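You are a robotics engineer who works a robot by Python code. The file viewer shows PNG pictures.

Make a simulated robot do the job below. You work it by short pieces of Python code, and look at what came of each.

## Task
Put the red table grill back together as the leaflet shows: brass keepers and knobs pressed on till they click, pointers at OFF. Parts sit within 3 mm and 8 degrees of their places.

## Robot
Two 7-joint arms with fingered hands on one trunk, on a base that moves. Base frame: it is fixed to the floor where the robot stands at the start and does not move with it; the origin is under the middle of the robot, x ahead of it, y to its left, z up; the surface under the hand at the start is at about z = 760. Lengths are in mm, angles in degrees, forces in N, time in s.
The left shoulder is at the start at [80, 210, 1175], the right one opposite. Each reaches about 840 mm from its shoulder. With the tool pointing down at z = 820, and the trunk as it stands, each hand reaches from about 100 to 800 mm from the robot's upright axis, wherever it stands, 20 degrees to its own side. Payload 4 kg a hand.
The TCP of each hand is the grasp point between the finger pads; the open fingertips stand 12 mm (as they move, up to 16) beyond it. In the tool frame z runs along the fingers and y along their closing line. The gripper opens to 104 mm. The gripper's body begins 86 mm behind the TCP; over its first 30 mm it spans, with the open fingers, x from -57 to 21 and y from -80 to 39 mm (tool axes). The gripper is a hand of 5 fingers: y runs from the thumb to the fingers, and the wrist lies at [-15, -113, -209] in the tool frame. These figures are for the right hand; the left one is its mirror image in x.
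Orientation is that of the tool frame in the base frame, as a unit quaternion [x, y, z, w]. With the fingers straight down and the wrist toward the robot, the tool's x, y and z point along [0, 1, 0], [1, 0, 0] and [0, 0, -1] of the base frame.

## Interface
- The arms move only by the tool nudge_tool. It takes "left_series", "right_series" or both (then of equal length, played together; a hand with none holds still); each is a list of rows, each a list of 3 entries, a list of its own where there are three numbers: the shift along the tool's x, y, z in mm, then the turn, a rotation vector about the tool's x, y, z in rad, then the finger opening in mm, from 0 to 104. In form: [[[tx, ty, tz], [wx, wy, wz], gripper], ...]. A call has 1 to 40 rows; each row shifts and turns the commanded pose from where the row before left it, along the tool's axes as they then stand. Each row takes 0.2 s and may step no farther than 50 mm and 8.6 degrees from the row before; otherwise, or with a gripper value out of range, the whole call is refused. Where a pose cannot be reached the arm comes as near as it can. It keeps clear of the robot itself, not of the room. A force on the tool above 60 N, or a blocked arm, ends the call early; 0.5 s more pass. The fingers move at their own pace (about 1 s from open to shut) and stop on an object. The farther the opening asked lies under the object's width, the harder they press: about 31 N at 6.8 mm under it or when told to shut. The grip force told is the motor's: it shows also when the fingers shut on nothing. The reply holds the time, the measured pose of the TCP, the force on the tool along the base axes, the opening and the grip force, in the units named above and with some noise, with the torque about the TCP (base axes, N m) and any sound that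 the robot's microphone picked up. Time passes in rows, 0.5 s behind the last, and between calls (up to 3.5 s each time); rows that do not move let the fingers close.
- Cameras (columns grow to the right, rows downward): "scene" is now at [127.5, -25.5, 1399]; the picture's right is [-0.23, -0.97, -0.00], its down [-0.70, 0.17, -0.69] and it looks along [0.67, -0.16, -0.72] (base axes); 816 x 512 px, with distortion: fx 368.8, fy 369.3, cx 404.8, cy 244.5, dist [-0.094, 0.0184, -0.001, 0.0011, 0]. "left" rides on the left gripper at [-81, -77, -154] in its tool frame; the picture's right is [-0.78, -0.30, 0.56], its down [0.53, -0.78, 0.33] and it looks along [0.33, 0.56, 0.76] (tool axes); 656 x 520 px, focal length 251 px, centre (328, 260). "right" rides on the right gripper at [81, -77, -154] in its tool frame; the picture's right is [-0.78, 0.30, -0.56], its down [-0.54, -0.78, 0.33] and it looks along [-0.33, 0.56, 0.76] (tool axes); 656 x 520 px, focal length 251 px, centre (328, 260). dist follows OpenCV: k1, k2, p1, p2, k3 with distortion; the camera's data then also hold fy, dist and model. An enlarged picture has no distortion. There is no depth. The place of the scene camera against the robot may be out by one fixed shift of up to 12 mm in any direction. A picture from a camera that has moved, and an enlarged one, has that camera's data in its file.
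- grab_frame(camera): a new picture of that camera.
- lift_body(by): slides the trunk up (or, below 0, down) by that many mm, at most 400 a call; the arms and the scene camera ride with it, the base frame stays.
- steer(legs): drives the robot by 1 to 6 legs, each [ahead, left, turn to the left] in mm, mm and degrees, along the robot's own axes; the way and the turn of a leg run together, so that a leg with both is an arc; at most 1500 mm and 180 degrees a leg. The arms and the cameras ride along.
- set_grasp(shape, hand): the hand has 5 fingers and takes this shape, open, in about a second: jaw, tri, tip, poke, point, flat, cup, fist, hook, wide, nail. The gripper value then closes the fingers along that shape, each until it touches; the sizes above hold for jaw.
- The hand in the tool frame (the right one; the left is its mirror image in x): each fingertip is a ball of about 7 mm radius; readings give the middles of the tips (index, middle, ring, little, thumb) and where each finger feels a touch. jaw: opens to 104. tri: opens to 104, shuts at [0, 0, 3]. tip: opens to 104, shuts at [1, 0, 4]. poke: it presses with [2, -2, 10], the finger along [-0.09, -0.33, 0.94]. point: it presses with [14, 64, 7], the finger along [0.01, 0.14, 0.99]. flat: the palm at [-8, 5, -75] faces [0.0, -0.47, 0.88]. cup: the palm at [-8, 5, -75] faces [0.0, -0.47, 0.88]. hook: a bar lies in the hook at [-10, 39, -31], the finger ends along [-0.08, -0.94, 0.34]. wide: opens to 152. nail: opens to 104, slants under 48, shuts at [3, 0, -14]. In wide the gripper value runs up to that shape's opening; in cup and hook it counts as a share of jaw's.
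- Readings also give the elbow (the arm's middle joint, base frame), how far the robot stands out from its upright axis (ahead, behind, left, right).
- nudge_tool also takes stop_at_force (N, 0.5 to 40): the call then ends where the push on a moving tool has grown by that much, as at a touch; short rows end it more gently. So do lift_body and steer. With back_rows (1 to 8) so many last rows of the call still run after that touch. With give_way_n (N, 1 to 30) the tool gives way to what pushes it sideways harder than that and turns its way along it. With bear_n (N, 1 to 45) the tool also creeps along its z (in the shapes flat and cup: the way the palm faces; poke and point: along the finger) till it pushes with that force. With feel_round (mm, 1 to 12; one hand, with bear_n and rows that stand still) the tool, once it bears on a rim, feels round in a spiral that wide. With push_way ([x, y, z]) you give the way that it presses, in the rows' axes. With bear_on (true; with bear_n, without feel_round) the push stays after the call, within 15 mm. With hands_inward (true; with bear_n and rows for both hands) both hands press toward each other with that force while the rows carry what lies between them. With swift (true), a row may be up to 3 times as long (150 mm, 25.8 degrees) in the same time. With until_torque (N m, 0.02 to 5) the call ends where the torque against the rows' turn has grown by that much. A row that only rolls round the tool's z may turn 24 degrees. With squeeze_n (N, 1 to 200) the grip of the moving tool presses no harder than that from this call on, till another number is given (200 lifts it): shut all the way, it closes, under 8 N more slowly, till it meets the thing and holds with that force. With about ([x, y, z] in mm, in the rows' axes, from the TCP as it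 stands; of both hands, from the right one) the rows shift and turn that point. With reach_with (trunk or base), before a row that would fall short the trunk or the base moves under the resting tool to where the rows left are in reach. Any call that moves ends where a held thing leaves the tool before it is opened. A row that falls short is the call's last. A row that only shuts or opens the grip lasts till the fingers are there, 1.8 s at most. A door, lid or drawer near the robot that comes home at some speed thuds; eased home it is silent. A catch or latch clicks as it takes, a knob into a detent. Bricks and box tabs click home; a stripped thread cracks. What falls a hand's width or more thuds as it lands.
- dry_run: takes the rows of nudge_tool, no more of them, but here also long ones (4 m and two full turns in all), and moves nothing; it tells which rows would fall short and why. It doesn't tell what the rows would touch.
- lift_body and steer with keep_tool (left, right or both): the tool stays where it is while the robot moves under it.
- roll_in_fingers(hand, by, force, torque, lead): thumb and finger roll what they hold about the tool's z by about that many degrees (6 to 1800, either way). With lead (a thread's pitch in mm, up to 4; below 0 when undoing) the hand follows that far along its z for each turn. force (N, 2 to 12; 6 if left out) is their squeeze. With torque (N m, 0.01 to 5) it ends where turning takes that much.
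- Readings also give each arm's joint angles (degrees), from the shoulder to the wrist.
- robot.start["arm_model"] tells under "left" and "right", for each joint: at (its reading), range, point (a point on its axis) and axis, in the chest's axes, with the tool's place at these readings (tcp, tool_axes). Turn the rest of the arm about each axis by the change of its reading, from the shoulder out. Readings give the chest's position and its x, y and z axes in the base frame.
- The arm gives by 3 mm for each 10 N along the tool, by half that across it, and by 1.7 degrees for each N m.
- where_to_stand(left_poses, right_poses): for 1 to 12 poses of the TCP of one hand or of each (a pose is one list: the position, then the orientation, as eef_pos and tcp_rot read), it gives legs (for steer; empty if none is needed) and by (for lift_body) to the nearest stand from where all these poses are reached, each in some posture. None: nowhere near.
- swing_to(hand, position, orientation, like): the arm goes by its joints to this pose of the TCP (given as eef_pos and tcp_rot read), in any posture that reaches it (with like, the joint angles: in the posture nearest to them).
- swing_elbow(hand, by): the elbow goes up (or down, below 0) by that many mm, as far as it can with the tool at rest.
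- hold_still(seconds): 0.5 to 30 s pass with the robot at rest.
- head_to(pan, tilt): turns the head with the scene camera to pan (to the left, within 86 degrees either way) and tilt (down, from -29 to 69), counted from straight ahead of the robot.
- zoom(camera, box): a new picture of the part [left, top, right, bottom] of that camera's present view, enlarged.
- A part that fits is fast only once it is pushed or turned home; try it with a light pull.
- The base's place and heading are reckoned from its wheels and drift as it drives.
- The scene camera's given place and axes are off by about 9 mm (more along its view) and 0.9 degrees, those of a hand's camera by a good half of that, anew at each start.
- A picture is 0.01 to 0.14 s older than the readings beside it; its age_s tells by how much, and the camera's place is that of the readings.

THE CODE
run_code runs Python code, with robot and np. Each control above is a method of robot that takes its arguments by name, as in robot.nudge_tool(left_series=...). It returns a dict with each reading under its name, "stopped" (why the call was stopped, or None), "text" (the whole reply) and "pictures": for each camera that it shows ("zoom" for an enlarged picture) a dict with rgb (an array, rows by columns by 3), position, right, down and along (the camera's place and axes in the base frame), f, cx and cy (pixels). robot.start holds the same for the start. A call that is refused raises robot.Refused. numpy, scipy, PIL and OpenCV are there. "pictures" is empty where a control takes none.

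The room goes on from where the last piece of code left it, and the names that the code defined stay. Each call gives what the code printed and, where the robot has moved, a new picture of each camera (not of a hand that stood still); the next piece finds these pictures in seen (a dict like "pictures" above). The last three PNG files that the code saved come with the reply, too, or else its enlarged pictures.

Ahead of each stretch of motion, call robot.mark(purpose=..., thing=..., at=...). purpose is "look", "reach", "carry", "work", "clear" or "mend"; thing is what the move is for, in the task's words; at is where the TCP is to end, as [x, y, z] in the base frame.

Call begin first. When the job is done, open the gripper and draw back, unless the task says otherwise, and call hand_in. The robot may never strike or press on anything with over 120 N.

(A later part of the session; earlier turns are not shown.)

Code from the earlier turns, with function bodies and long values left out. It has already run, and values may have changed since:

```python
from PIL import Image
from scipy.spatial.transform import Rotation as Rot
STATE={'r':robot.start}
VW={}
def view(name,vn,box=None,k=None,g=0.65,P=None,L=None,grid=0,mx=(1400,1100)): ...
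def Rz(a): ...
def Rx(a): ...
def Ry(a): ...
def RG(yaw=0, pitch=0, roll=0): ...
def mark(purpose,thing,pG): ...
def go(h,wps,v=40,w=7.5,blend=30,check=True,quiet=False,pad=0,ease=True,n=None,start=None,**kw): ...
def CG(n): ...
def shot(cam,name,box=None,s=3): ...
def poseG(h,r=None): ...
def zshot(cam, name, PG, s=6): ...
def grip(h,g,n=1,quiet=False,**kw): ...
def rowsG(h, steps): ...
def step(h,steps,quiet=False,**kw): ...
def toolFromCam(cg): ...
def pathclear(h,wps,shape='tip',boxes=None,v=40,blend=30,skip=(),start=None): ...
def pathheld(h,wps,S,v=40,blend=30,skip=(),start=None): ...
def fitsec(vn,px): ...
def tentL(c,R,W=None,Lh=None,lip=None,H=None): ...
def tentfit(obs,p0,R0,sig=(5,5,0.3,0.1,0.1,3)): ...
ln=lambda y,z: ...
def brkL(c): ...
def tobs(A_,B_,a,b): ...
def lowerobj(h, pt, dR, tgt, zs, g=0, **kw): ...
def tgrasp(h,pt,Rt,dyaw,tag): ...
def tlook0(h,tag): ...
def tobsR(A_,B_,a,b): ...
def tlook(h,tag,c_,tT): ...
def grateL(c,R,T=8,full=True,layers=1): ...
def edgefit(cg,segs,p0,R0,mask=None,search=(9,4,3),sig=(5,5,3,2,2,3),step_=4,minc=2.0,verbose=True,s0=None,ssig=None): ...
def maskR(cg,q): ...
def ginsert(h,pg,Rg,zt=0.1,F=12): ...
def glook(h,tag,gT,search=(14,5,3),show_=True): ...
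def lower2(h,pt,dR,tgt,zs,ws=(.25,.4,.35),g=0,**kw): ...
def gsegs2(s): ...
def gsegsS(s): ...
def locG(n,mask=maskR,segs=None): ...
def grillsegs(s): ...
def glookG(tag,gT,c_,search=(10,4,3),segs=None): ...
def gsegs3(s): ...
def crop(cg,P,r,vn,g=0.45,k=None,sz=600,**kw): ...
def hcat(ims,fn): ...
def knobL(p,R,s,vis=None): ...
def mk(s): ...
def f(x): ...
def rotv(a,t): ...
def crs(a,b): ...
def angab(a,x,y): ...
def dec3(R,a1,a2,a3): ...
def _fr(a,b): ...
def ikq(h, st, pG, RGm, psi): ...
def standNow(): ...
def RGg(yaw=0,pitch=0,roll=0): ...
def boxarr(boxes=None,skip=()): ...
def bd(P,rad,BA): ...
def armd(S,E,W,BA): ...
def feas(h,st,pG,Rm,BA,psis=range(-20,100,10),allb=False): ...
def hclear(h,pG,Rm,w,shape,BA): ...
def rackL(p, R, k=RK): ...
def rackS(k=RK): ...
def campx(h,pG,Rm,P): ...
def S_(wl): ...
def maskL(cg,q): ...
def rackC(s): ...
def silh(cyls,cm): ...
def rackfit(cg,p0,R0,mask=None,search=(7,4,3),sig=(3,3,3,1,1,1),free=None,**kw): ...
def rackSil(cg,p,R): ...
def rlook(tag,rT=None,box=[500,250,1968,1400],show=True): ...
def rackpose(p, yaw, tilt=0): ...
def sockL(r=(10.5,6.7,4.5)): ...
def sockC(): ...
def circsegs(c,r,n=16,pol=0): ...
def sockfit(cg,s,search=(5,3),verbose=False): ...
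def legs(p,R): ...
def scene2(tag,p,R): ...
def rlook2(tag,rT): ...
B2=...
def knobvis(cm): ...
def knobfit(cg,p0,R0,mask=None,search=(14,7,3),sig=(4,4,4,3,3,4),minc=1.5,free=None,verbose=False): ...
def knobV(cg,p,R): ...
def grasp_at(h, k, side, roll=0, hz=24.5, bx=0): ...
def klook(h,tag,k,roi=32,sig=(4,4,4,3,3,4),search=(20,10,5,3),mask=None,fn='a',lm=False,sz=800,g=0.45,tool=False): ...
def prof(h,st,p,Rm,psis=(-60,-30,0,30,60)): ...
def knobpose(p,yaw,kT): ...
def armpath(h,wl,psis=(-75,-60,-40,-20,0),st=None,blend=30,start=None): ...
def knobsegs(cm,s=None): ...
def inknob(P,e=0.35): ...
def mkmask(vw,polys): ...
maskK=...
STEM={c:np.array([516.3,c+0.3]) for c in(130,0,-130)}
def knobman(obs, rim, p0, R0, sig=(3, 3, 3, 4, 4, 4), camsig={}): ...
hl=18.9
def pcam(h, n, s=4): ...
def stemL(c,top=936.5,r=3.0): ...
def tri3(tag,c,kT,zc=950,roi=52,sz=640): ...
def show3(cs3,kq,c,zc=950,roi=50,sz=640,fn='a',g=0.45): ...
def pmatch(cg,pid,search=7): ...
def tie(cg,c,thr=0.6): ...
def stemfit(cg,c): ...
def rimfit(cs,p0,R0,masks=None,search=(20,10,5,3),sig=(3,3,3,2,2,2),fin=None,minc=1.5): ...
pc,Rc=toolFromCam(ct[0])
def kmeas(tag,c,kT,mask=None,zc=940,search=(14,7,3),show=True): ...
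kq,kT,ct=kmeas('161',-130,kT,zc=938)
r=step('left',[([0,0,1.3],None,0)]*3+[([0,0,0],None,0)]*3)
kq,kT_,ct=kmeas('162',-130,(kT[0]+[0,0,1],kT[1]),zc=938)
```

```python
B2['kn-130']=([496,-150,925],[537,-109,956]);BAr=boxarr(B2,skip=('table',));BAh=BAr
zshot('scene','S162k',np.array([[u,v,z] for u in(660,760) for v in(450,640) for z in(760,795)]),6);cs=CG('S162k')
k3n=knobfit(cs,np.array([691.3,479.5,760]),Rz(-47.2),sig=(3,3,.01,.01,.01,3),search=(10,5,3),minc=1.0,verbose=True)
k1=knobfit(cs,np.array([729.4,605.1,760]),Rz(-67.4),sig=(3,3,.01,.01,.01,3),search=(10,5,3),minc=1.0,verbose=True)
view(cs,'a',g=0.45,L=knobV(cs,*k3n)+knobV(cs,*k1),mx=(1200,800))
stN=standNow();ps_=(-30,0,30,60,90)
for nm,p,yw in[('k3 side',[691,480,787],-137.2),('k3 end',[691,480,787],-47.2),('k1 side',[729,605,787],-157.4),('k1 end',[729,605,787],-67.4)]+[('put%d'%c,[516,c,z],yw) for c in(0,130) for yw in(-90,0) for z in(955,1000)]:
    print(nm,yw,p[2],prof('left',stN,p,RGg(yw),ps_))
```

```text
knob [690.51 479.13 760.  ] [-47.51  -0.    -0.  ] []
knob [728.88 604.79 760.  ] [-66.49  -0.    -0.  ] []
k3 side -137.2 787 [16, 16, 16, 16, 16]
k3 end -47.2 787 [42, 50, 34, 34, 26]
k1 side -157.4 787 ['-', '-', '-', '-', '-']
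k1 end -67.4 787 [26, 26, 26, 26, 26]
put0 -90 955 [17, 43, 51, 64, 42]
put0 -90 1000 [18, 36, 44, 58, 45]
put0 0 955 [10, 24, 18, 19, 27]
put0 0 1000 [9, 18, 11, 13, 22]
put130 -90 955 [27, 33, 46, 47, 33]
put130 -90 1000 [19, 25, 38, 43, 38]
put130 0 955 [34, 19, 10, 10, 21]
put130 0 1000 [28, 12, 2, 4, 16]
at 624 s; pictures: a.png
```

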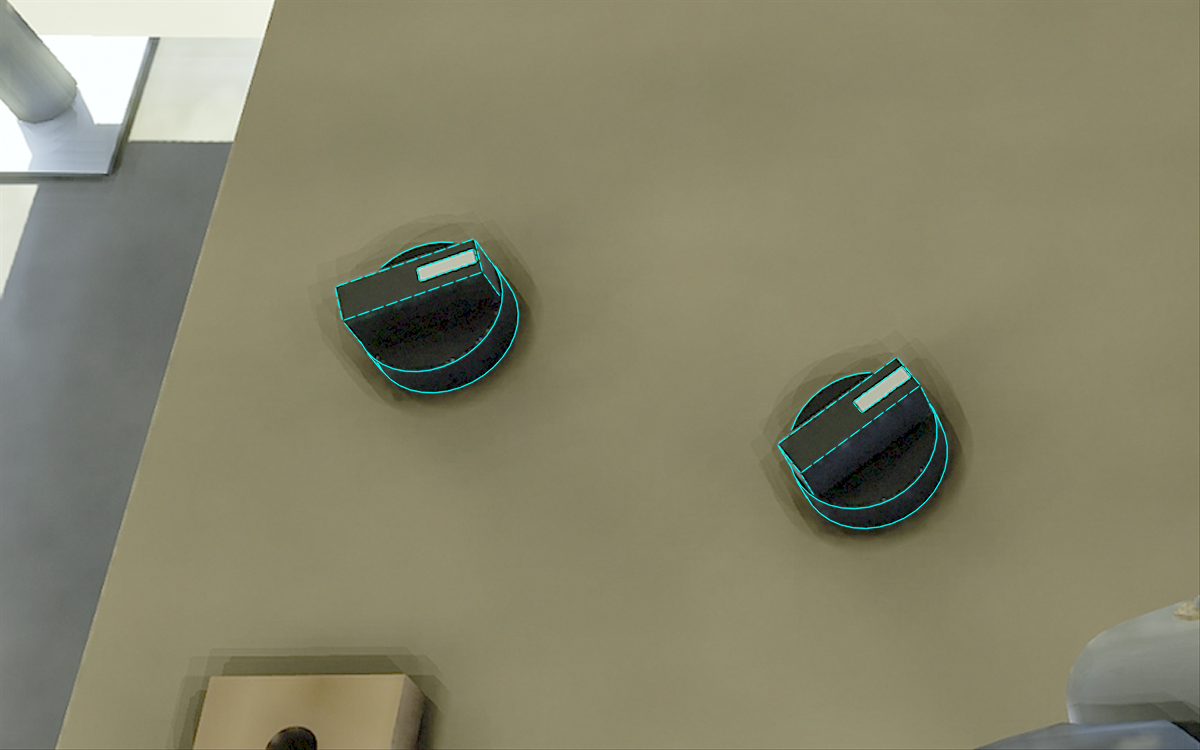

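```python
mark('clear','knob',[514,-130,985])
r=step('left',[([0,0,-2],None,28),([0,0,0],None,28),([0,0,4],None,28),([0,0,10],None,28)])
pk,Rk_=grasp_at('left',k3n,-1,0,hz=24,bx=0.2);print(pk)
p0=poseG('left')[0]
wl=[(p0+[2,12,28],RG(-92),28),((560,170,1000),RG(-108),28),((660,420,900),RG(-130),28),(pk+[0,0,42],Rk_,28),(pk+[0,0,28],Rk_,28)]
print(pathclear('left',wl,'tri',boxes=B2,skip=('table','kn-130')))
mark('reach','knob',pk)
r=go('left',wl,v=40,w=7,blend=30)
k3b,kT,cg,(pc,Rc)=klook('left','163',k3n,sig=(4,4,2,.3,.3,3),mask=maskK)
zshot('right','R163',np.array([[516+a,-130+b,z] for a in(-48,48) for b in(-48,48) for z in(925,960)]),6);cr=tie(CG('R163'),-130)
kf=knobfit(cr,np.array([516.4,-129.8,925.3]),np.eye(3),sig=(1,1,1,.5,.5,4),search=(8,4,3),verbose=True);crop(cr,[516,-130,938],50,'b',g=0.5,sz=700,L=knobV(cr,*kf));
```

```text
left t 624.8 stop: None | tcp [ 513.93 -128.93  970.9 ] F [-0.4, -0.2, 0.0] T [0.0, 0.01, -0.02] w 26.8 gf 0.1 elbow [ 466.22  286.06 1157.3 ] q [-53.6, 53.3, -33.7, 42.9, 38.1, -52.9, -20.5]
   extra {"left joints allow a turn about the tool's z of": [30.0, -90.0]}
[690.38 479.28 787.5 ]
((13.5, 'knob3', [0.0, -21.0, 3.0]), [690.0, 479.0, 815.0])
left t 629.2 stop: None | tcp [692.78 478.53 813.3 ] F [0.0, -0.4, 0.2] T [-0.02, -0.01, -0.02] w 27.4 gf 0.0 elbow [ 498.66  537.97 1115.2 ] q [18.3, 42.7, -29.8, 28.9, 44.0, -98.5, -143.5]
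   extra {"left joints allow a turn about the tool's z of": [40.0, -310.0]}
knob [690.   480.97 759.88] [-46.76   0.63   0.56] []
knob in tool: fin point [-3.14 -0.71 29.37] x [ 1.   -0.02  0.01] z [ 0.01  0.01 -1.  ]
   right [('pn2', 0.46, [-0.72, -0.51]), ('pn5', 0.37, [-0.77, -0.44]), ('pn7', 0.63, [-1.01, -0.48])]
knob [ 517.48 -128.76  924.04] [ 1.38  1.08 -1.41] []
at 629 s; pictures: scene, left, a.png, b.png
```

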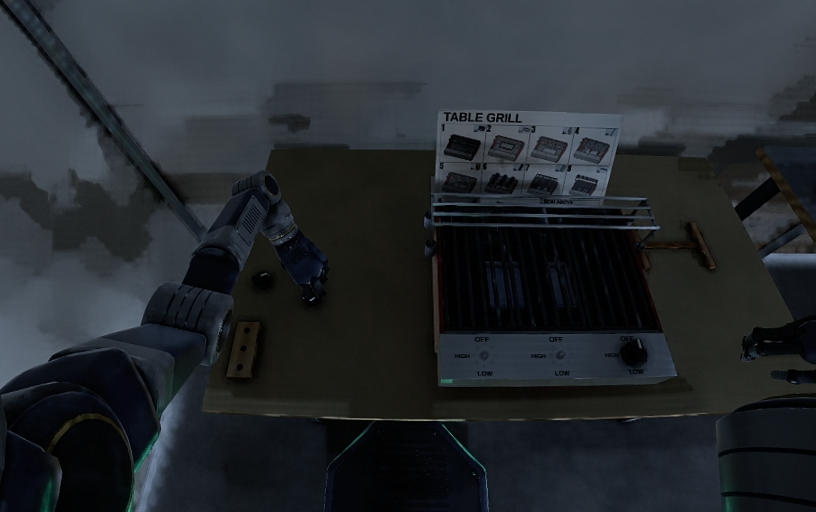

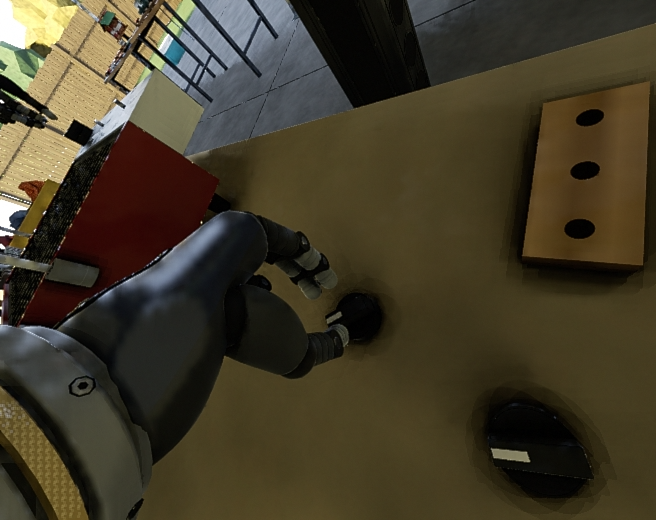

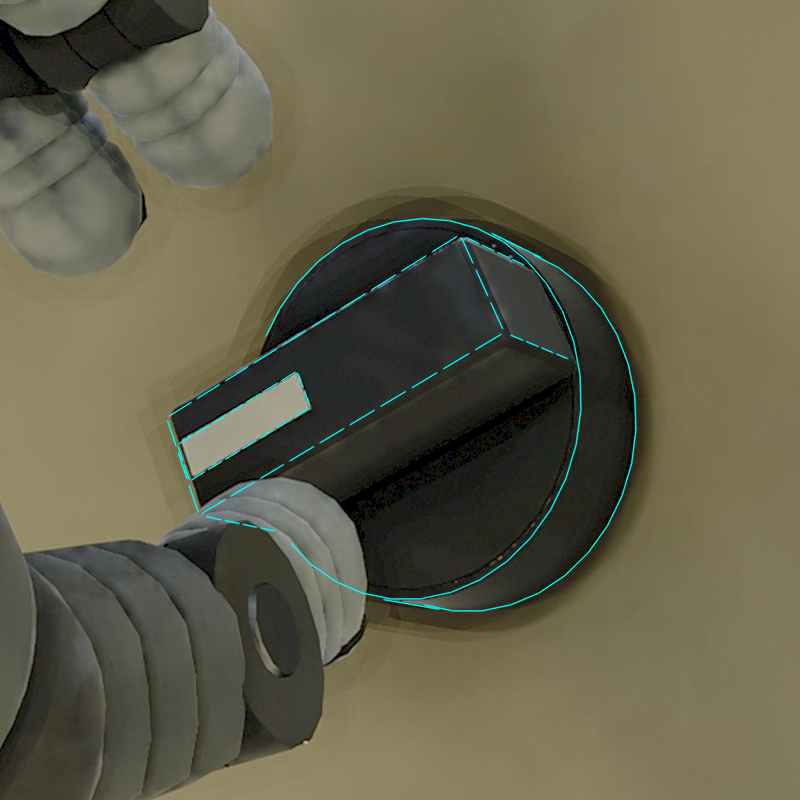

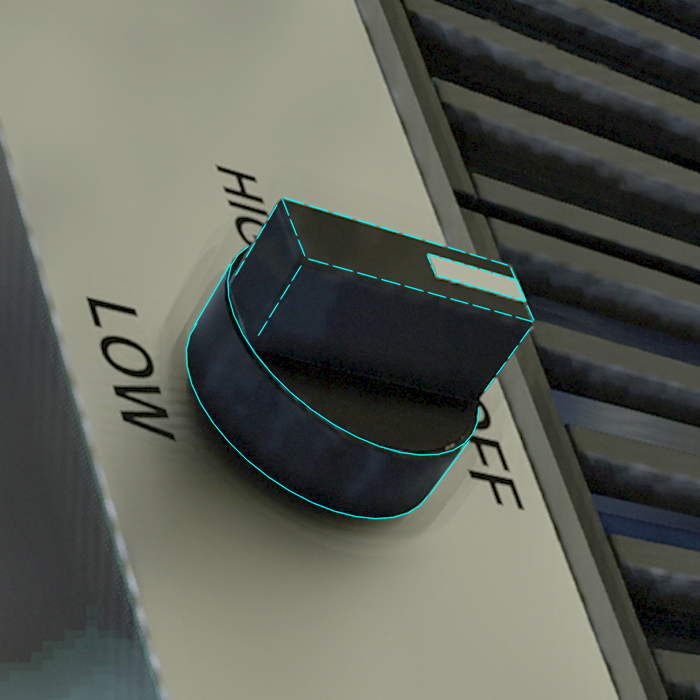

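```python
fp=kT[0]+kT[1]@[0,0,24.5];d=Rc@(fp-np.array([0.3,-2.0,2.6]));print(d)
S=[(np.array([d[0]*a_,d[1]*a_,d[2]*b_]),Rz(1.0*a_) if a_ else None,g_) for a_,b_,g_ in[(.5,.2,28),(.5,.35,28),(0,.28,24),(0,.12,24),(0,.05,24)]]
print(robot.dry_run(left_series=rowsG('left',S))['text'].split('\n')[0])
r=step('left',S,stop_at_force=4)
r=grip('left',0,squeeze_n=12)
ok=all(r['left_touch'][i] is not None for i in(0,1,4))
if ok:
    mark('carry','knob',[516,130,954])
    r=step('left',[([0,0,3],None,0),([0,0,8],None,0),([0,0,9],None,0),([0,0,5],None,0)])
pc,Rc=poseG('left');kT=(np.array([0.3,-3.7,28]),Rx(1.0)@Rz(-1.5)@np.diag([1,-1,-1.]))
k3b,kT,cg,(pc,Rc)=klook('left','164',(pc+Rc@kT[0],Rc@kT[1]),sig=(2,2,1,2,2,3),search=(20,10,5,3),mask=maskK);print(kT[0])
```

```text
[ -3.23   1.6  -26.78]
every row is in reach
left t 630.9 stop: None | tcp [688.99 481.14 786.7 ] F [0.8, 0.7, -0.3] T [0.0, -0.01, 0.02] w 23.9 gf 0.0 elbow [ 502.23  532.74 1118.1 ] q [16.3, 44.1, -29.1, 20.6, 44.4, -93.0, -146.6]
   extra {"left joints allow a turn about the tool's z of": [30.0, -300.0]}
left t 633.1 stop: None | tcp [687.37 479.73 787.3 ] F [-0.1, 0.3, -0.2] T [0.02, 0.01, 0.01] w 7.4 gf 11.9 elbow [ 502.23  532.74 1118.1 ] q [16.1, 44.1, -29.1, 20.5, 44.4, -93.0, -146.5]
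   extra {'left_mean force': [-0.19, -0.04, 0.2], 'left_touch': [[-9.2, 3.2, 4.4], [8.8, 5.2, 4.2], None, None, [-0.4, -7.4, 3.1]], 'right_mean force': [0.07, -0.13, 0.0], "left joints allow a turn about the tool's z of": [30.0, -300.0]}
   tips [[-9.7, 8.3, 4.1], [9.4, 10.0, 4.0], [24.8, -6.0, -64.3], [36.3, -7.4, -70.0], [-0.5, -12.1, 3.9]]
left t 634.2 stop: None | tcp [689.04 479.2  811.6 ] F [0.7, 0.6, -0.1] T [-0.03, -0.02, 0.01] w 7.4 gf 11.6 elbow [ 492.46  535.91 1112.3 ] q [18.9, 41.7, -29.4, 30.2, 43.4, -98.5, -142.7]
   extra {'left_touch': [[-8.4, 4.9, 4.2], [8.8, 4.6, 3.4], None, None, [0.7, -6.8, 3.6]], "left joints allow a turn about the tool's z of": [40.0, -300.0]}
knob [691.89 480.4  783.31] [-43.41   0.75   2.92] []
knob in tool: fin point [ 1.37 -3.44  5.23] x [ 1.   -0.06  0.01] z [ 0.01  0.05 -1.  ]
[ 0.99 -4.7  29.69]
at 634 s; pictures: scene, left, a.png
```

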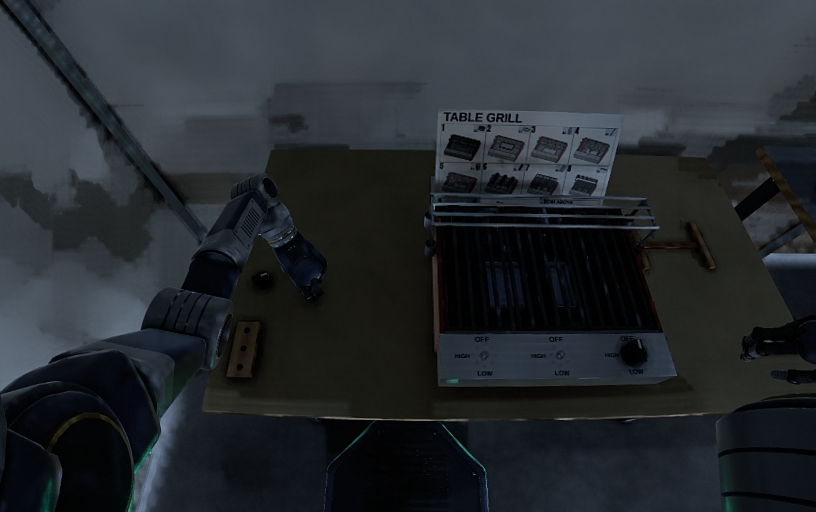

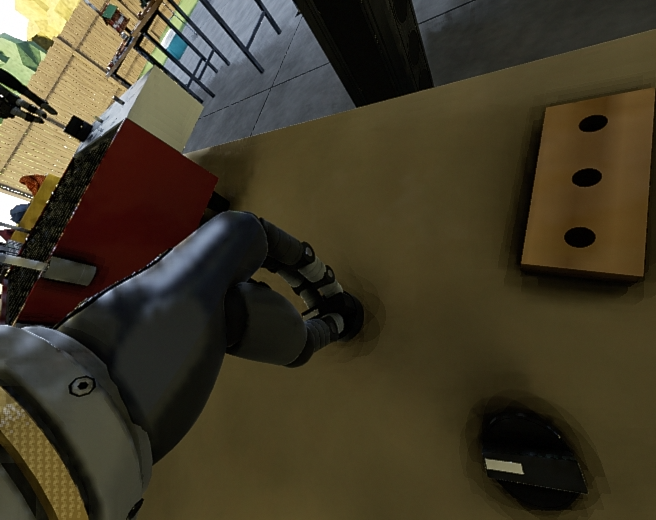

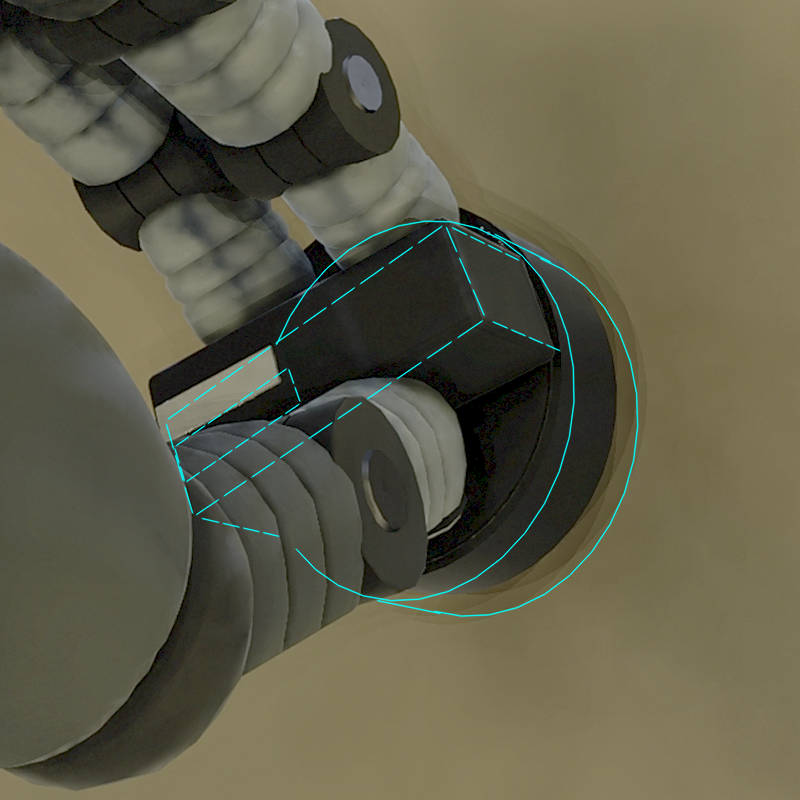

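```python
va=VW['a']
ob=[(va,[-hl,-5.5,30],(443,220)),(va,[-hl,5.5,30],(482,318)),(va,[-hl,5.5,14],(557,353)),(va,[-hl,-5.5,14],(523,256)),(va,[hl,-5.5,30],(148,380)),(va,[2.7,-2.05,30.5],(271,344)),(va,[2.7,2.05,30.5],(282,381)),(va,[18.4,-2.05,30.5],(156,407))]
rim=[(va,0,q) for q in[(617,400),(598,305),(570,540),(510,580)]]
p,R=knobman(ob,rim,pc+Rc@np.array([0.,-2,28]),Rc@np.diag([1,-1,-1.]),sig=(3,3,2,4,4,6));kT=(Rc.T@(p-pc),Rc.T@R)
print(kT[0].round(2),(kT[0]+kT[1]@[0,0,24.5]).round(2),Rot.from_matrix(kT[1]@np.diag([1,-1,-1.])).as_rotvec(degrees=True).round(2))
crop(cg,p+[0,0,15],40,'b',g=0.4,sz=800,L=knobV(cg,p,R))
# stems from the scene and right cameras
shot('scene','S164',[430,310,700,400],6);cs=CG('S164')
for c in(130,0):
    zshot('right','R164_%d'%c,np.array([[516+a,c+b,z] for a in(-48,48) for b in(-48,48) for z in(925,960)]),6)
    print(c,stemfit(tie(cs,c),c).round(2),stemfit(tie(CG('R164_%d'%c),c),c).round(2),stemfit(tie(CG('S136st'),c),c).round(2))
Image.fromarray(VW['b']['img']).save('b.png')
```

```text
knobman [690.33 478.25 785.16] [-49.46  -0.55   1.28] sd [0.16 0.35 0.62 0.54 0.38 0.33] max 2.8
[ 1.49 -2.09 27.85] [ 1.21 -1.52  3.36] [1.34 0.61 2.74]
   scene [('pn0', 0.88, [0.18, 0.04]), ('pn3', 0.92, [0.15, 0.07])]
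   right [('pn0', 0.87, [-0.87, -2.6]), ('pn3', 0.91, [-0.66, -2.91])]
   scene [('pn0', 0.85, [0.22, 0.05])]
130 [516.36 130.27 925.5 ] [516.36 130.17 925.5 ] [515.44 131.67 925.5 ]
   scene [('pn1', 0.87, [0.08, 0.12]), ('pn4', 0.9, [0.11, 0.11]), ('pn6', 0.85, [-0.02, -0.04])]
   right [('pn1', 0.89, [-0.84, -1.31]), ('pn4', 0.93, [-0.64, -1.59]), ('pn6', 0.67, [-0.47, -1.37])]
   scene [('pn1', 0.86, [0.05, 0.07]), ('pn4', 0.75, [0.13, 0.09])]
0 [516.4    0.29 925.5 ] [516.21   0.02 925.5 ] [515.41  -0.71 925.5 ]
at 634 s; pictures: b.png
```

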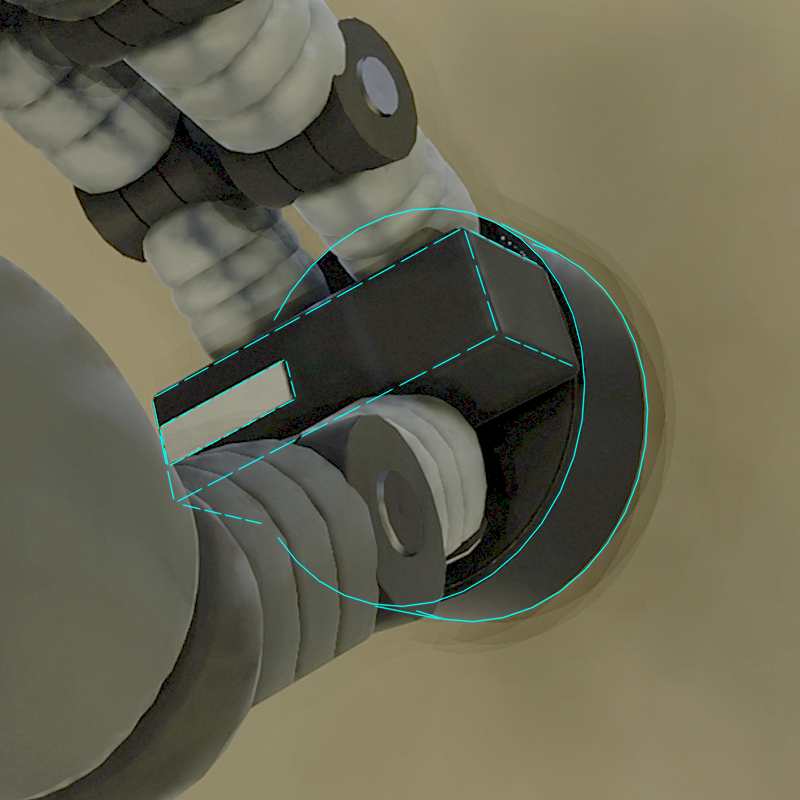

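```python
STEM[130]=np.array([516.4,130.2]);STEM[0]=np.array([516.3,0.15])
kT=(kT[0]+[0.4,0.4,1.2],kT[1])
wl=[(*knobpose(p_,yw,kT),0) for p_,yw in[((650,420,870),-38),((570,285,962),-15),((520,160,962),-1),((516.4,130.2,949),0)]]
KSph=np.array([[*(kT[0]+kT[1]@np.array([a,b,7])),8] for a,b in[(13,0),(-13,0),(0,13),(0,-13),(9,9),(-9,9),(9,-9),(-9,-9),(0,0)]])
print(pathheld('left',wl,KSph,skip=('table',)),pathclear('left',wl,'tri',boxes=B2,skip=('table','knob3')))
mark('carry','knob',[516,130,954])
r=go('left',wl,v=34,w=6.5,blend=30)
kq,kT,ct=kmeas('165',130,kT,zc=950,search=(20,10,5,3))
```

```text
((11.0, 'stem130'), [515.0, 129.0, 978.0]) ((30.5, 'stem130', [0.0, -11.0, 3.0]), [515.0, 129.0, 978.0])
left t 637.9 stop: None | tcp [514.67 129.05 979.9 ] F [0.0, 0.4, -0.4] T [0.0, 0.0, 0.01] w 8.3 gf 11.9 elbow [ 372.53  474.63 1048.8 ] q [-10.6, 12.6, -41.0, 103.6, 29.4, -80.0, -30.3]
   extra {'left_touch': [[-8.1, 4.2, 4.3], [9.8, 4.9, 3.5], None, None, [-0.1, -7.1, 3.2]], "left joints allow a turn about the tool's z of": [180.0, -100.0]}
by left arm [516.68 129.05 949.54] [-0.13 -0.17 -0.15]
   left [('pn0', 0.27, [-0.33, 1.4]), ('pn3', 0.93, [-0.39, 1.01])]
   right [('pn0', 0.9, [0.14, -2.75]), ('pn3', 0.89, [0.41, -3.01])]
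   scene [('pn0', 0.31, [-5.79, 0.32]), ('pn3', 0.77, [0.04, 0.04])]
rim [58 66 51] med mm 0.04 [516.37 128.54 951.88] [-0.13  0.91 -0.63] sd [0.06 0.08 0.09 0.4  0.22 0.01]
off stem [-0.03 -1.66] bottom over panel 26.38 in tool [ 1.21 -2.17 26.7 ]
at 638 s; pictures: scene, left, a.png
```

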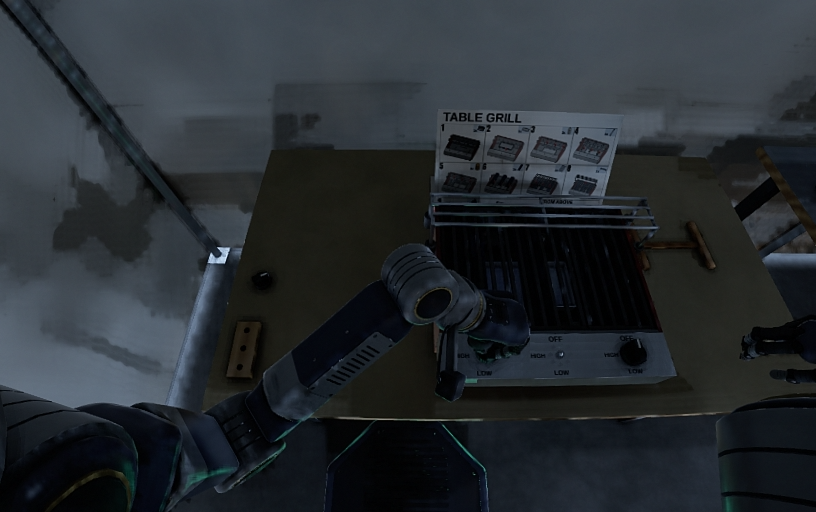

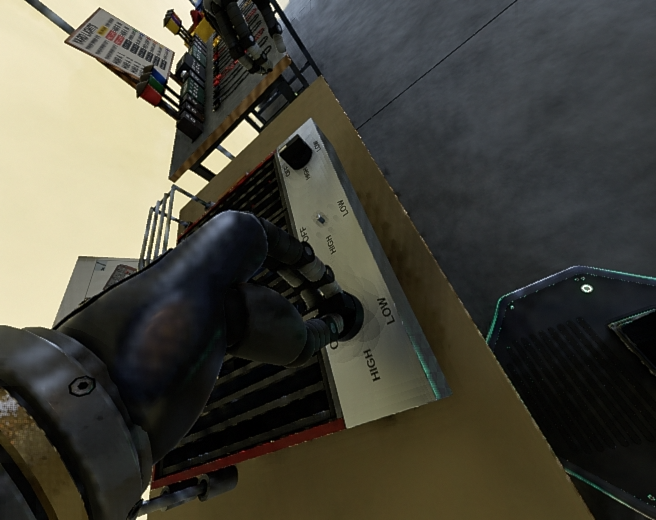

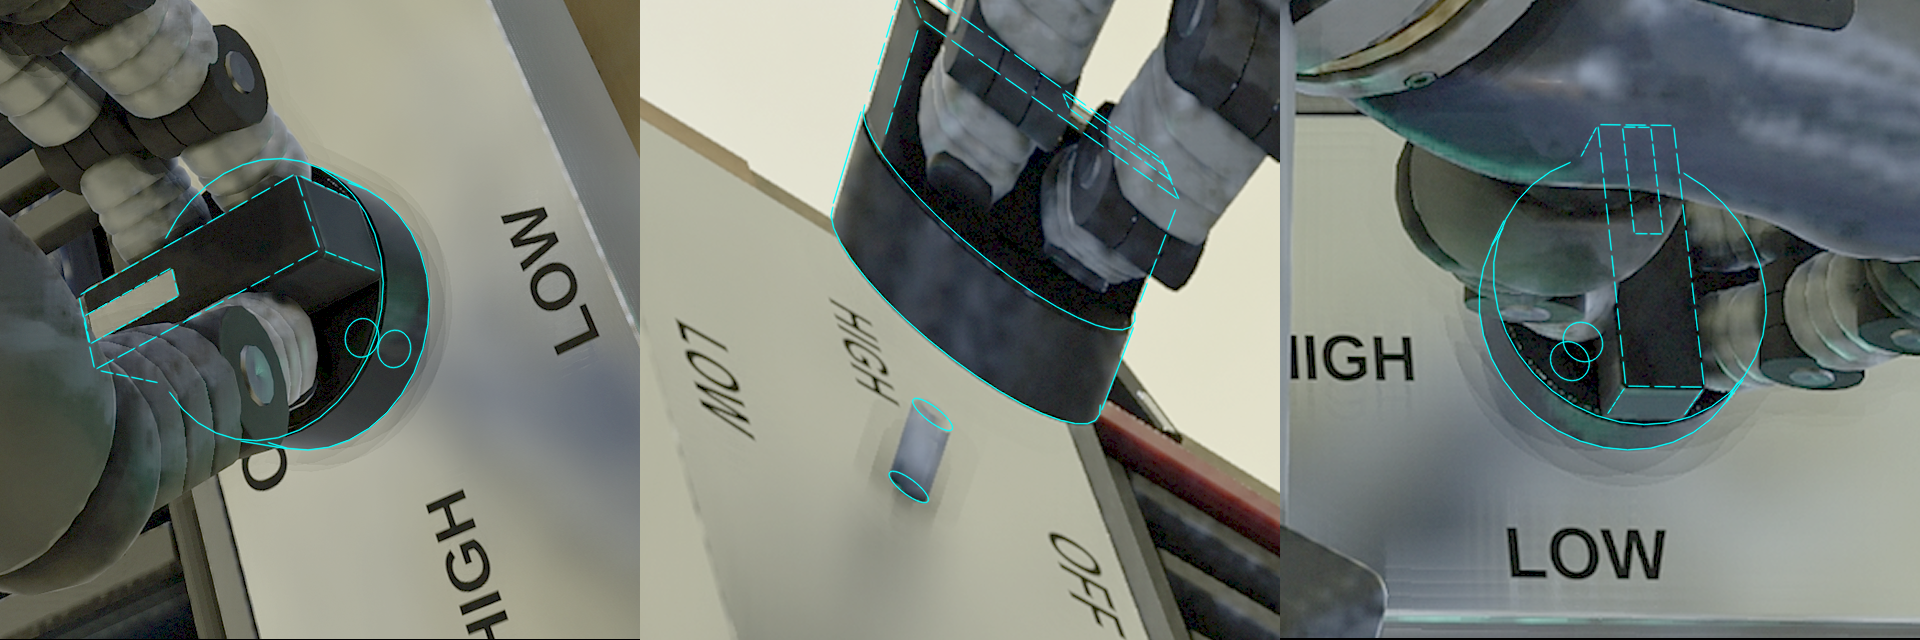

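```python
r=lower2('left',kq[0],Rx(0.4)@Ry(-0.5),STEM[130],[950,947,943.5,940.5,938,936,934,932,930,928,926.5,925,923.5,922],stop_at_force=5);print('HEARD',r.get('heard'))
kq,kT,ct=kmeas('166',130,kT,zc=938)
```

```text
left t 641.5 stop: stopped in row 14 (left hand): the force on the tool changed by as much as was asked; the commanded pose now lies on the row's line, as far along as the tool got | tcp [513.98 131.15 953.3 ] F [0.4, -0.7, 0.4] T [0.0, 0.0, 0.01] w 8.9 gf 11.8 elbow [ 356.17  475.65 1048.  ] q [-10.1, 9.5, -41.1, 101.0, 27.4, -75.9, -33.3]
   extra {'left_touch': [[-8.0, 4.1, 2.6], [8.3, 4.4, 3.9], None, None, [-0.6, -6.6, 3.1]], "left joints allow a turn about the tool's z of": [180.0, -110.0], 'heard': 'snap', 'stopped in row 14 (left hand)': "the force on the tool changed by as much as was asked; the commanded pose now lies on the row's line, as far along as the tool got"}
HEARD snap
by left arm [516.32 130.61 925.95] [ 0.31  0.3  -0.22]
   left [('pn0', 0.14, [-2.22, 5.91]), ('pn3', 0.89, [0.35, 0.21])]
   right [('pn0', 0.55, [0.21, -2.93]), ('pn3', 0.28, [-3.35, -1.9])]
   scene [('pn0', 0.19, [-4.44, 2.12]), ('pn3', 0.76, [0.02, 0.11])]
rim [23 53 23] med mm 0.21 [518.63 130.98 923.75] [ 0.04 -8.24  3.66] sd [0.12 0.17 0.14 0.88 0.51 0.01]
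off stem [2.23 0.78] bottom over panel -1.75 in tool [ 3.88 -2.65 28.91]
at 641 s; pictures: scene, left, a.png
```

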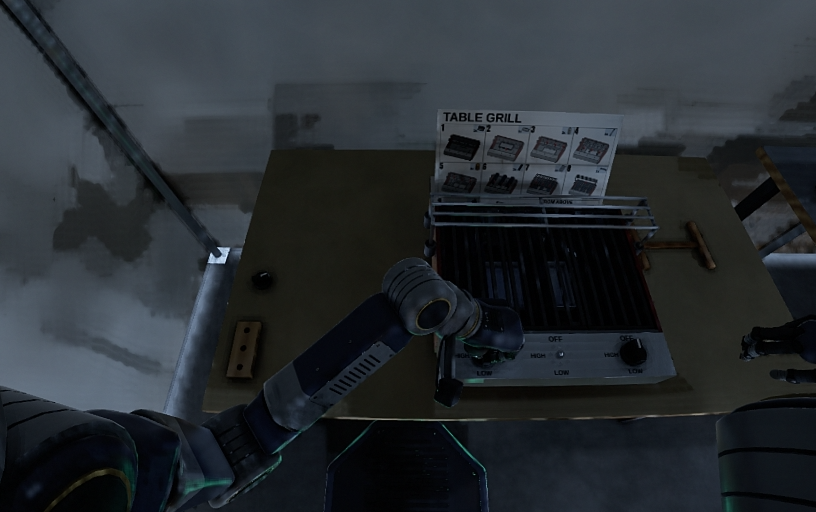

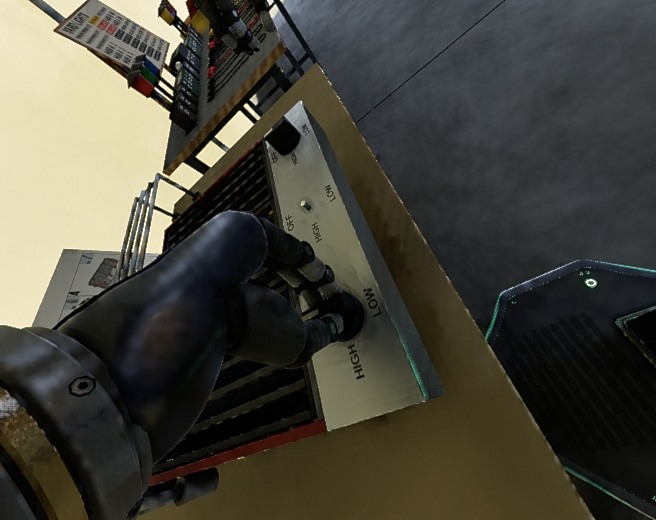

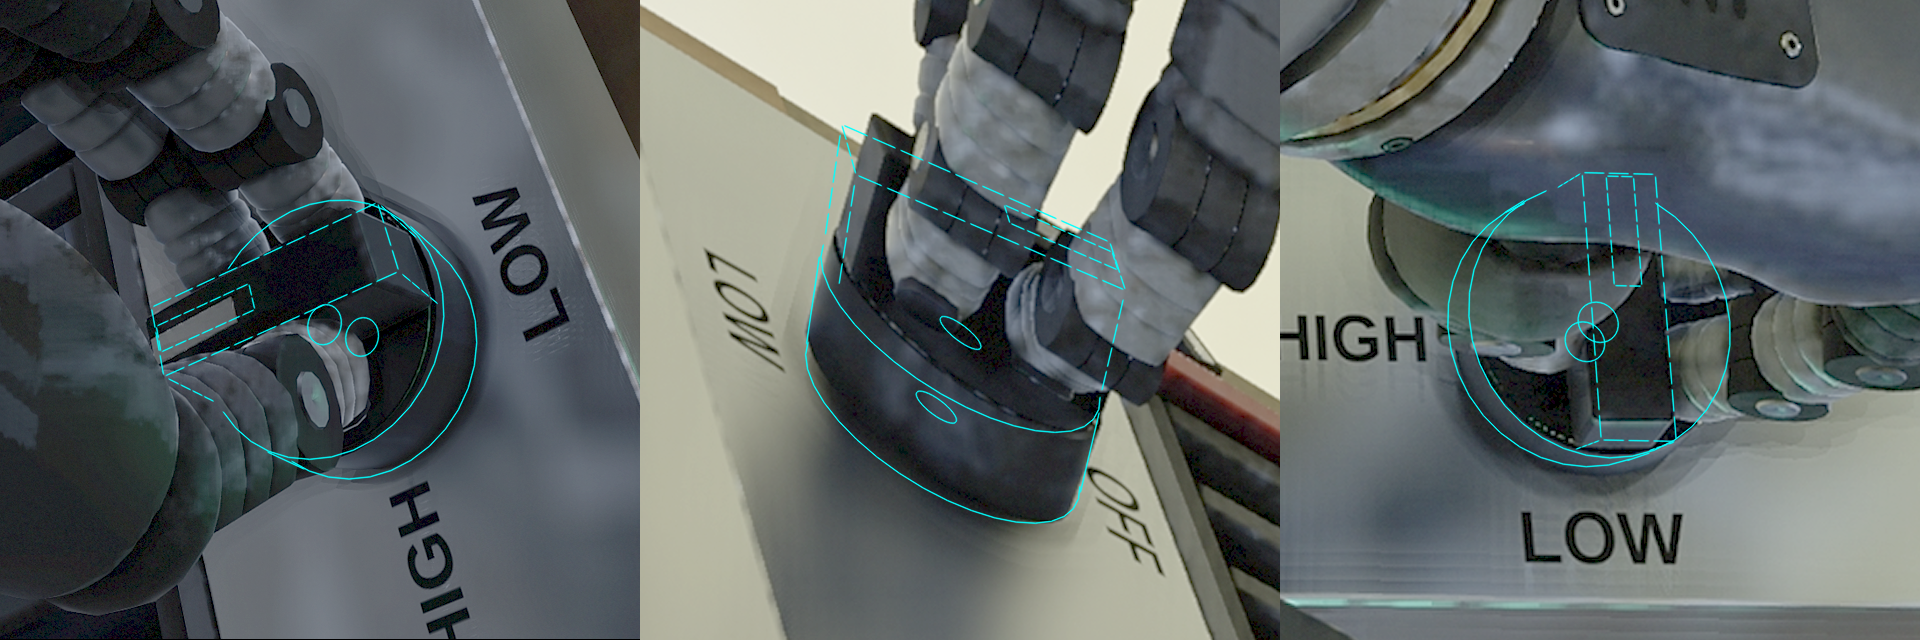

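```python
mark('work','knob',[514,131,956])
z0=poseG('left')[0][2]
r=step('left',[([0,0,1.1],None,0)]*3+[([0,0,0],None,0)]*3);print('PULL',r.get('left_mean force'),r.get('heard'),poseG('left')[0][2]-z0)
zshot('right','R167',np.array([[516+a,130+b,z] for a in(-48,48) for b in(-48,48) for z in(925,960)]),6);cr=tie(CG('R167'),130,0.5)
kn=(np.array([*STEM[130],925.5]),np.eye(3));crop(cr,[516,130,938],48,'a',g=0.45,sz=700,L=knobV(cr,*kn));
```

```text
left t 642.7 stop: None | tcp [514.11 130.57 953.4 ] F [0.0, -0.3, -5.4] T [0.0, 0.0, 0.0] w 7.9 gf 11.6 elbow [ 356.17  475.65 1048.  ] q [-10.1, 9.6, -41.1, 101.2, 27.4, -76.2, -33.1]
   extra {'left_mean force': [0.24, -0.92, -4.99], 'left_touch': [[-7.2, 4.6, 4.4], [8.7, 5.1, 4.1], None, None, [-1.2, -6.8, 3.4]], 'right_mean force': [0.23, 0.17, 0.09], "left joints allow a turn about the tool's z of": [180.0, -110.0]}
PULL [0.24, -0.92, -4.99] None 0.10000000000002274
   right [('pn0', 0.55, [0.24, -2.95]), ('pn3', 0.31, [-3.13, -5.71])]
at 643 s; pictures: scene, a.png
```

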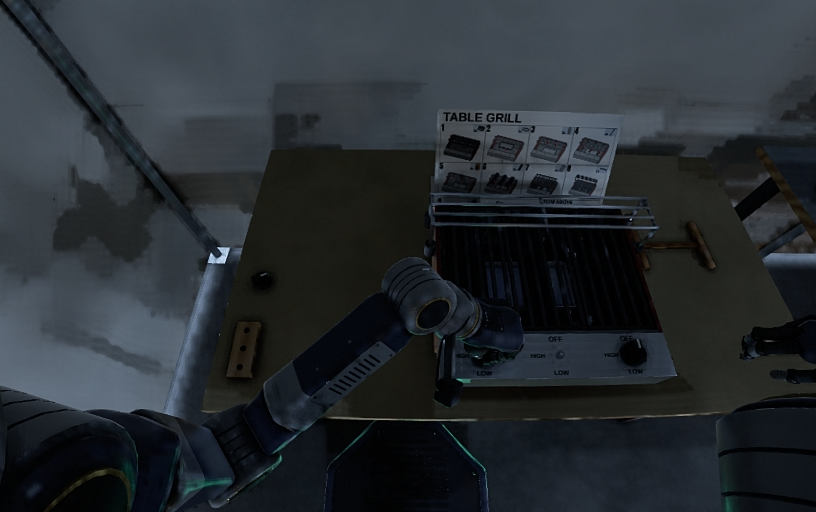

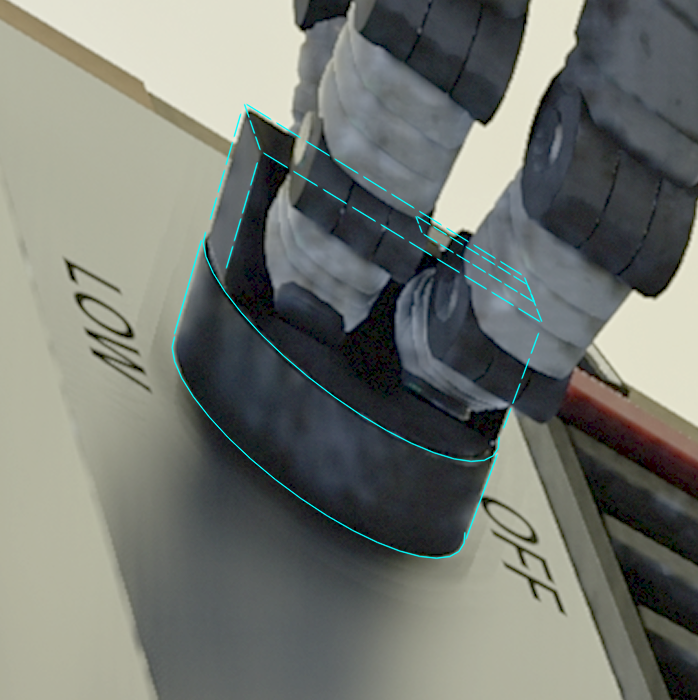

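```python
B2.pop('knob3');B2.pop('knob2');B2['kn130']=([496,110,925],[537,151,956]);BAr=boxarr(B2,skip=('table',));BAh=BAr
mark('clear','knob',[514,131,985])
r=step('left',[([0,0,-1.5],None,28),([0,0,0],None,28),([0,0,4],None,28),([0,0,10],None,28)])
pk,Rk_=grasp_at('left',k1,0,0,hz=22,bx=0.2);print(pk)
p0=poseG('left')[0]
wl=[(p0+[3,12,22],RG(-90),30),((590,310,985),RG(-82),45),((700,550,870),RG(-70),56),(pk+[0,0,44],Rk_,56),(pk+[0,0,30],Rk_,56)]
print(pathclear('left',wl,'tri',boxes=B2,skip=('table','kn130')))
mark('reach','knob',pk)
r=go('left',wl,v=40,w=7,blend=30)
k1b,kT,cg,(pc,Rc)=klook('left','168',k1,sig=(4,4,2,.3,.3,3),mask=maskL)
zshot('scene','S168',np.array([[729+a,605+b,z] for a in(-50,50) for b in(-50,50) for z in(760,830)]),6);crop(CG('S168'),[729,605,790],55,'b',g=0.45,sz=700,L=knobV(CG('S168'),*k1b));print(np.array(STATE['r']['left_fingertips']))
```

```text
left t 644.0 stop: None | tcp [514.07 131.17 968.2 ] F [-0.2, 0.1, 0.2] T [0.02, 0.03, -0.05] w 29.9 gf 0.1 elbow [ 362.35  473.8  1049.3 ] q [-10.5, 11.0, -41.0, 102.9, 27.8, -78.4, -31.4]
   extra {"left joints allow a turn about the tool's z of": [180.0, -110.0]}
[728.7  604.71 785.5 ]
((15.3, 'knob1', [11.0, 35.0, 4.0]), [729.0, 605.0, 816.0])
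left t 647.8 stop: None | tcp [729.75 604.69 813.7 ] F [-0.1, 0.7, -0.6] T [0.01, 0.03, 0.0] w 55.0 gf 0.1 elbow [ 448.5   562.03 1095.1 ] q [35.4, 36.1, -5.4, 37.0, 40.5, -81.6, -107.0]
   extra {"left joints allow a turn about the tool's z of": [30.0, -210.0]}
knob [729.39 605.59 760.42] [-67.12  -0.37  -0.19] []
knob in tool: fin point [-1.34 -2.67 29.45] x [-0.01  1.   -0.  ] z [ 0. -0. -1.]
[[ -8.9  34.4   4.5]
 [  8.4  35.9   3.7]
 [ 25.2  -7.2 -55.7]
 [ 36.2  -8.3 -61.7]
 [  0.5 -36.    1.9]]
at 648 s; pictures: scene, left, a.png, b.png
```

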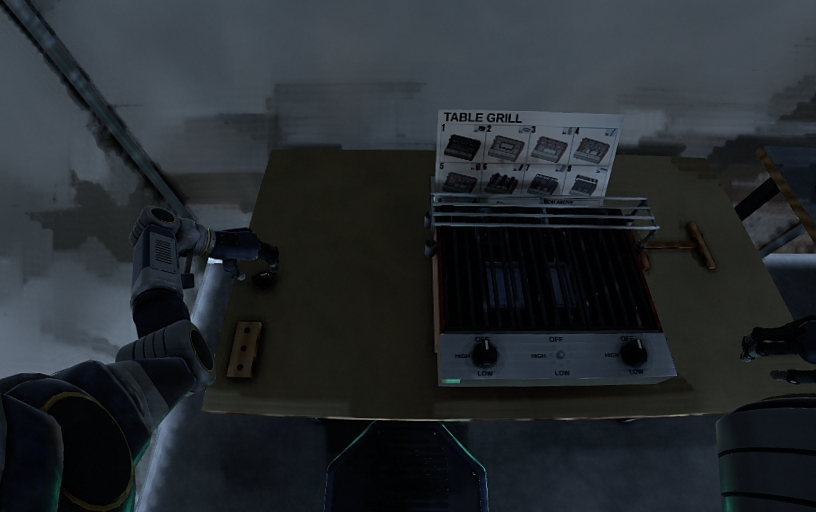

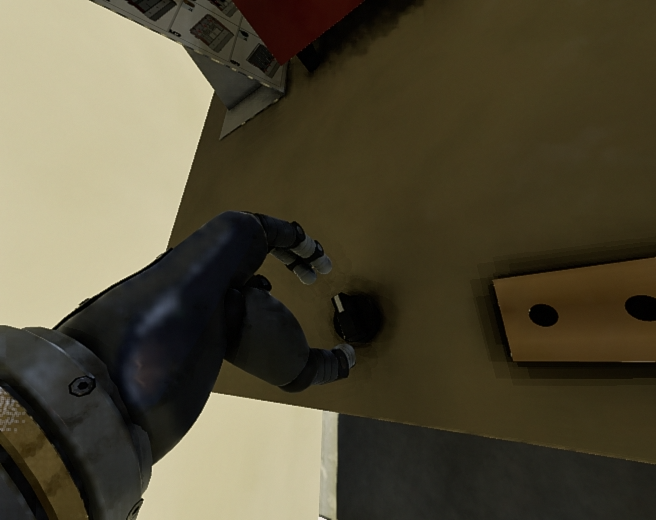

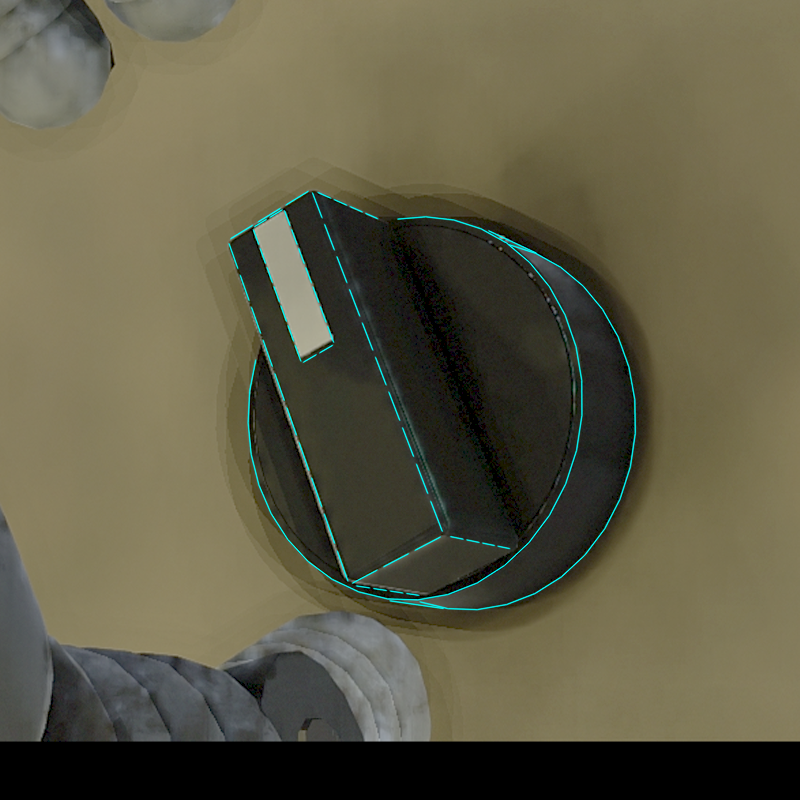

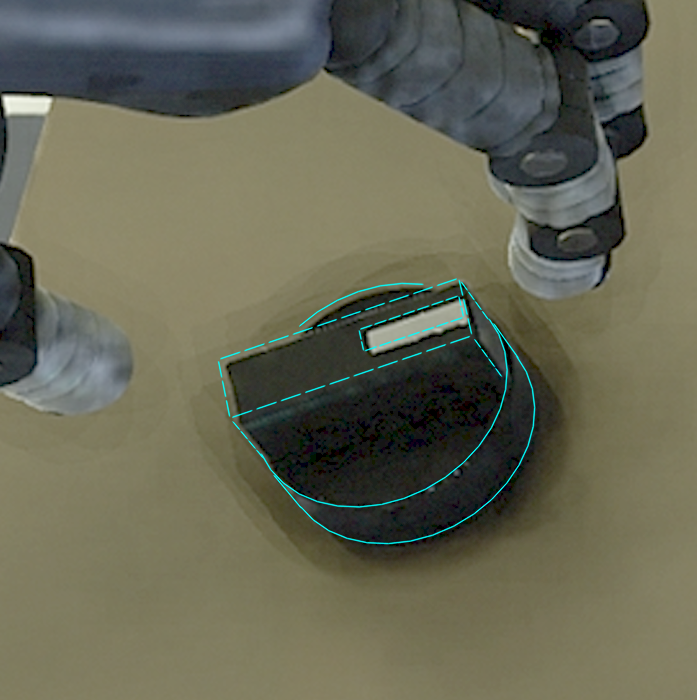

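```python
fp=kT[0]+kT[1]@[0,0,24.5];d=Rc@(fp-np.array([-0.1,-1.2,1.0]));print(d)
S=[(np.array([d[0]*a_,d[1]*a_,d[2]*b_]),Rz(-0.5*a_) if a_ else None,g_) for a_,b_,g_ in[(.5,.2,56),(.5,.35,56),(0,.28,50),(0,.12,50),(0,.05,50)]]
r=step('left',S,stop_at_force=4)
r=grip('left',0,squeeze_n=10)
pc,Rc=poseG('left');k0=(pc+Rc@np.array([0,-2,25.5]),Rc@kT[1])
zshot('left','L169',k0[0]+np.array([[a,b,z] for a in(-36,36) for b in(-36,36) for z in(-15,45)]),6);cg=CG('L169');pc,Rc=toolFromCam(cg);k0=(pc+Rc@np.array([0,-2,25.5]),Rc@kT[1])
crop(cg,k0[0]+[0,0,15],44,'ke',g=0.4,sz=900)
zshot('scene','S169',np.array([[729+a,605+b,z] for a in(-50,50) for b in(-50,50) for z in(760,830)]),6);crop(CG('S169'),[729,605,780],50,'b',g=0.45,sz=700);
```

```text
[ -1.72   0.78 -28.46]
left t 649.7 stop: None | tcp [728.14 604.11 785.1 ] F [0.6, 1.2, -0.1] T [-0.04, 0.02, -0.04] w 50.3 gf 0.0 elbow [ 457.26  567.15 1096.7 ] q [35.0, 38.3, -5.0, 27.8, 41.1, -76.6, -111.9]
   extra {"left joints allow a turn about the tool's z of": [10.0, -200.0]}
left t 651.0 stop: None | tcp [728.08 603.9  784.7 ] F [0.5, -0.8, 0.1] T [0.02, 0.01, 0.0] w 34.6 gf 0.1 elbow [ 457.26  567.15 1096.7 ] q [34.9, 38.2, -5.0, 27.8, 41.1, -76.5, -111.9]
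   extra {'left_mean force': [0.09, 0.07, 0.28], 'left_touch': [None, [8.1, 17.5, 4.0], None, None, [-0.7, -20.1, 3.6]], 'right_mean force': [0.15, -0.08, 0.12], "left joints allow a turn about the tool's z of": [10.0, -200.0]}
   tips [[-8.2, 20.1, 4.0], [8.8, 23.3, 4.2], [25.5, -7.2, -55.1], [36.2, -8.3, -61.7], [-0.1, -26.8, 2.9]]
at 651 s; pictures: scene, left, ke.png, b.png
```

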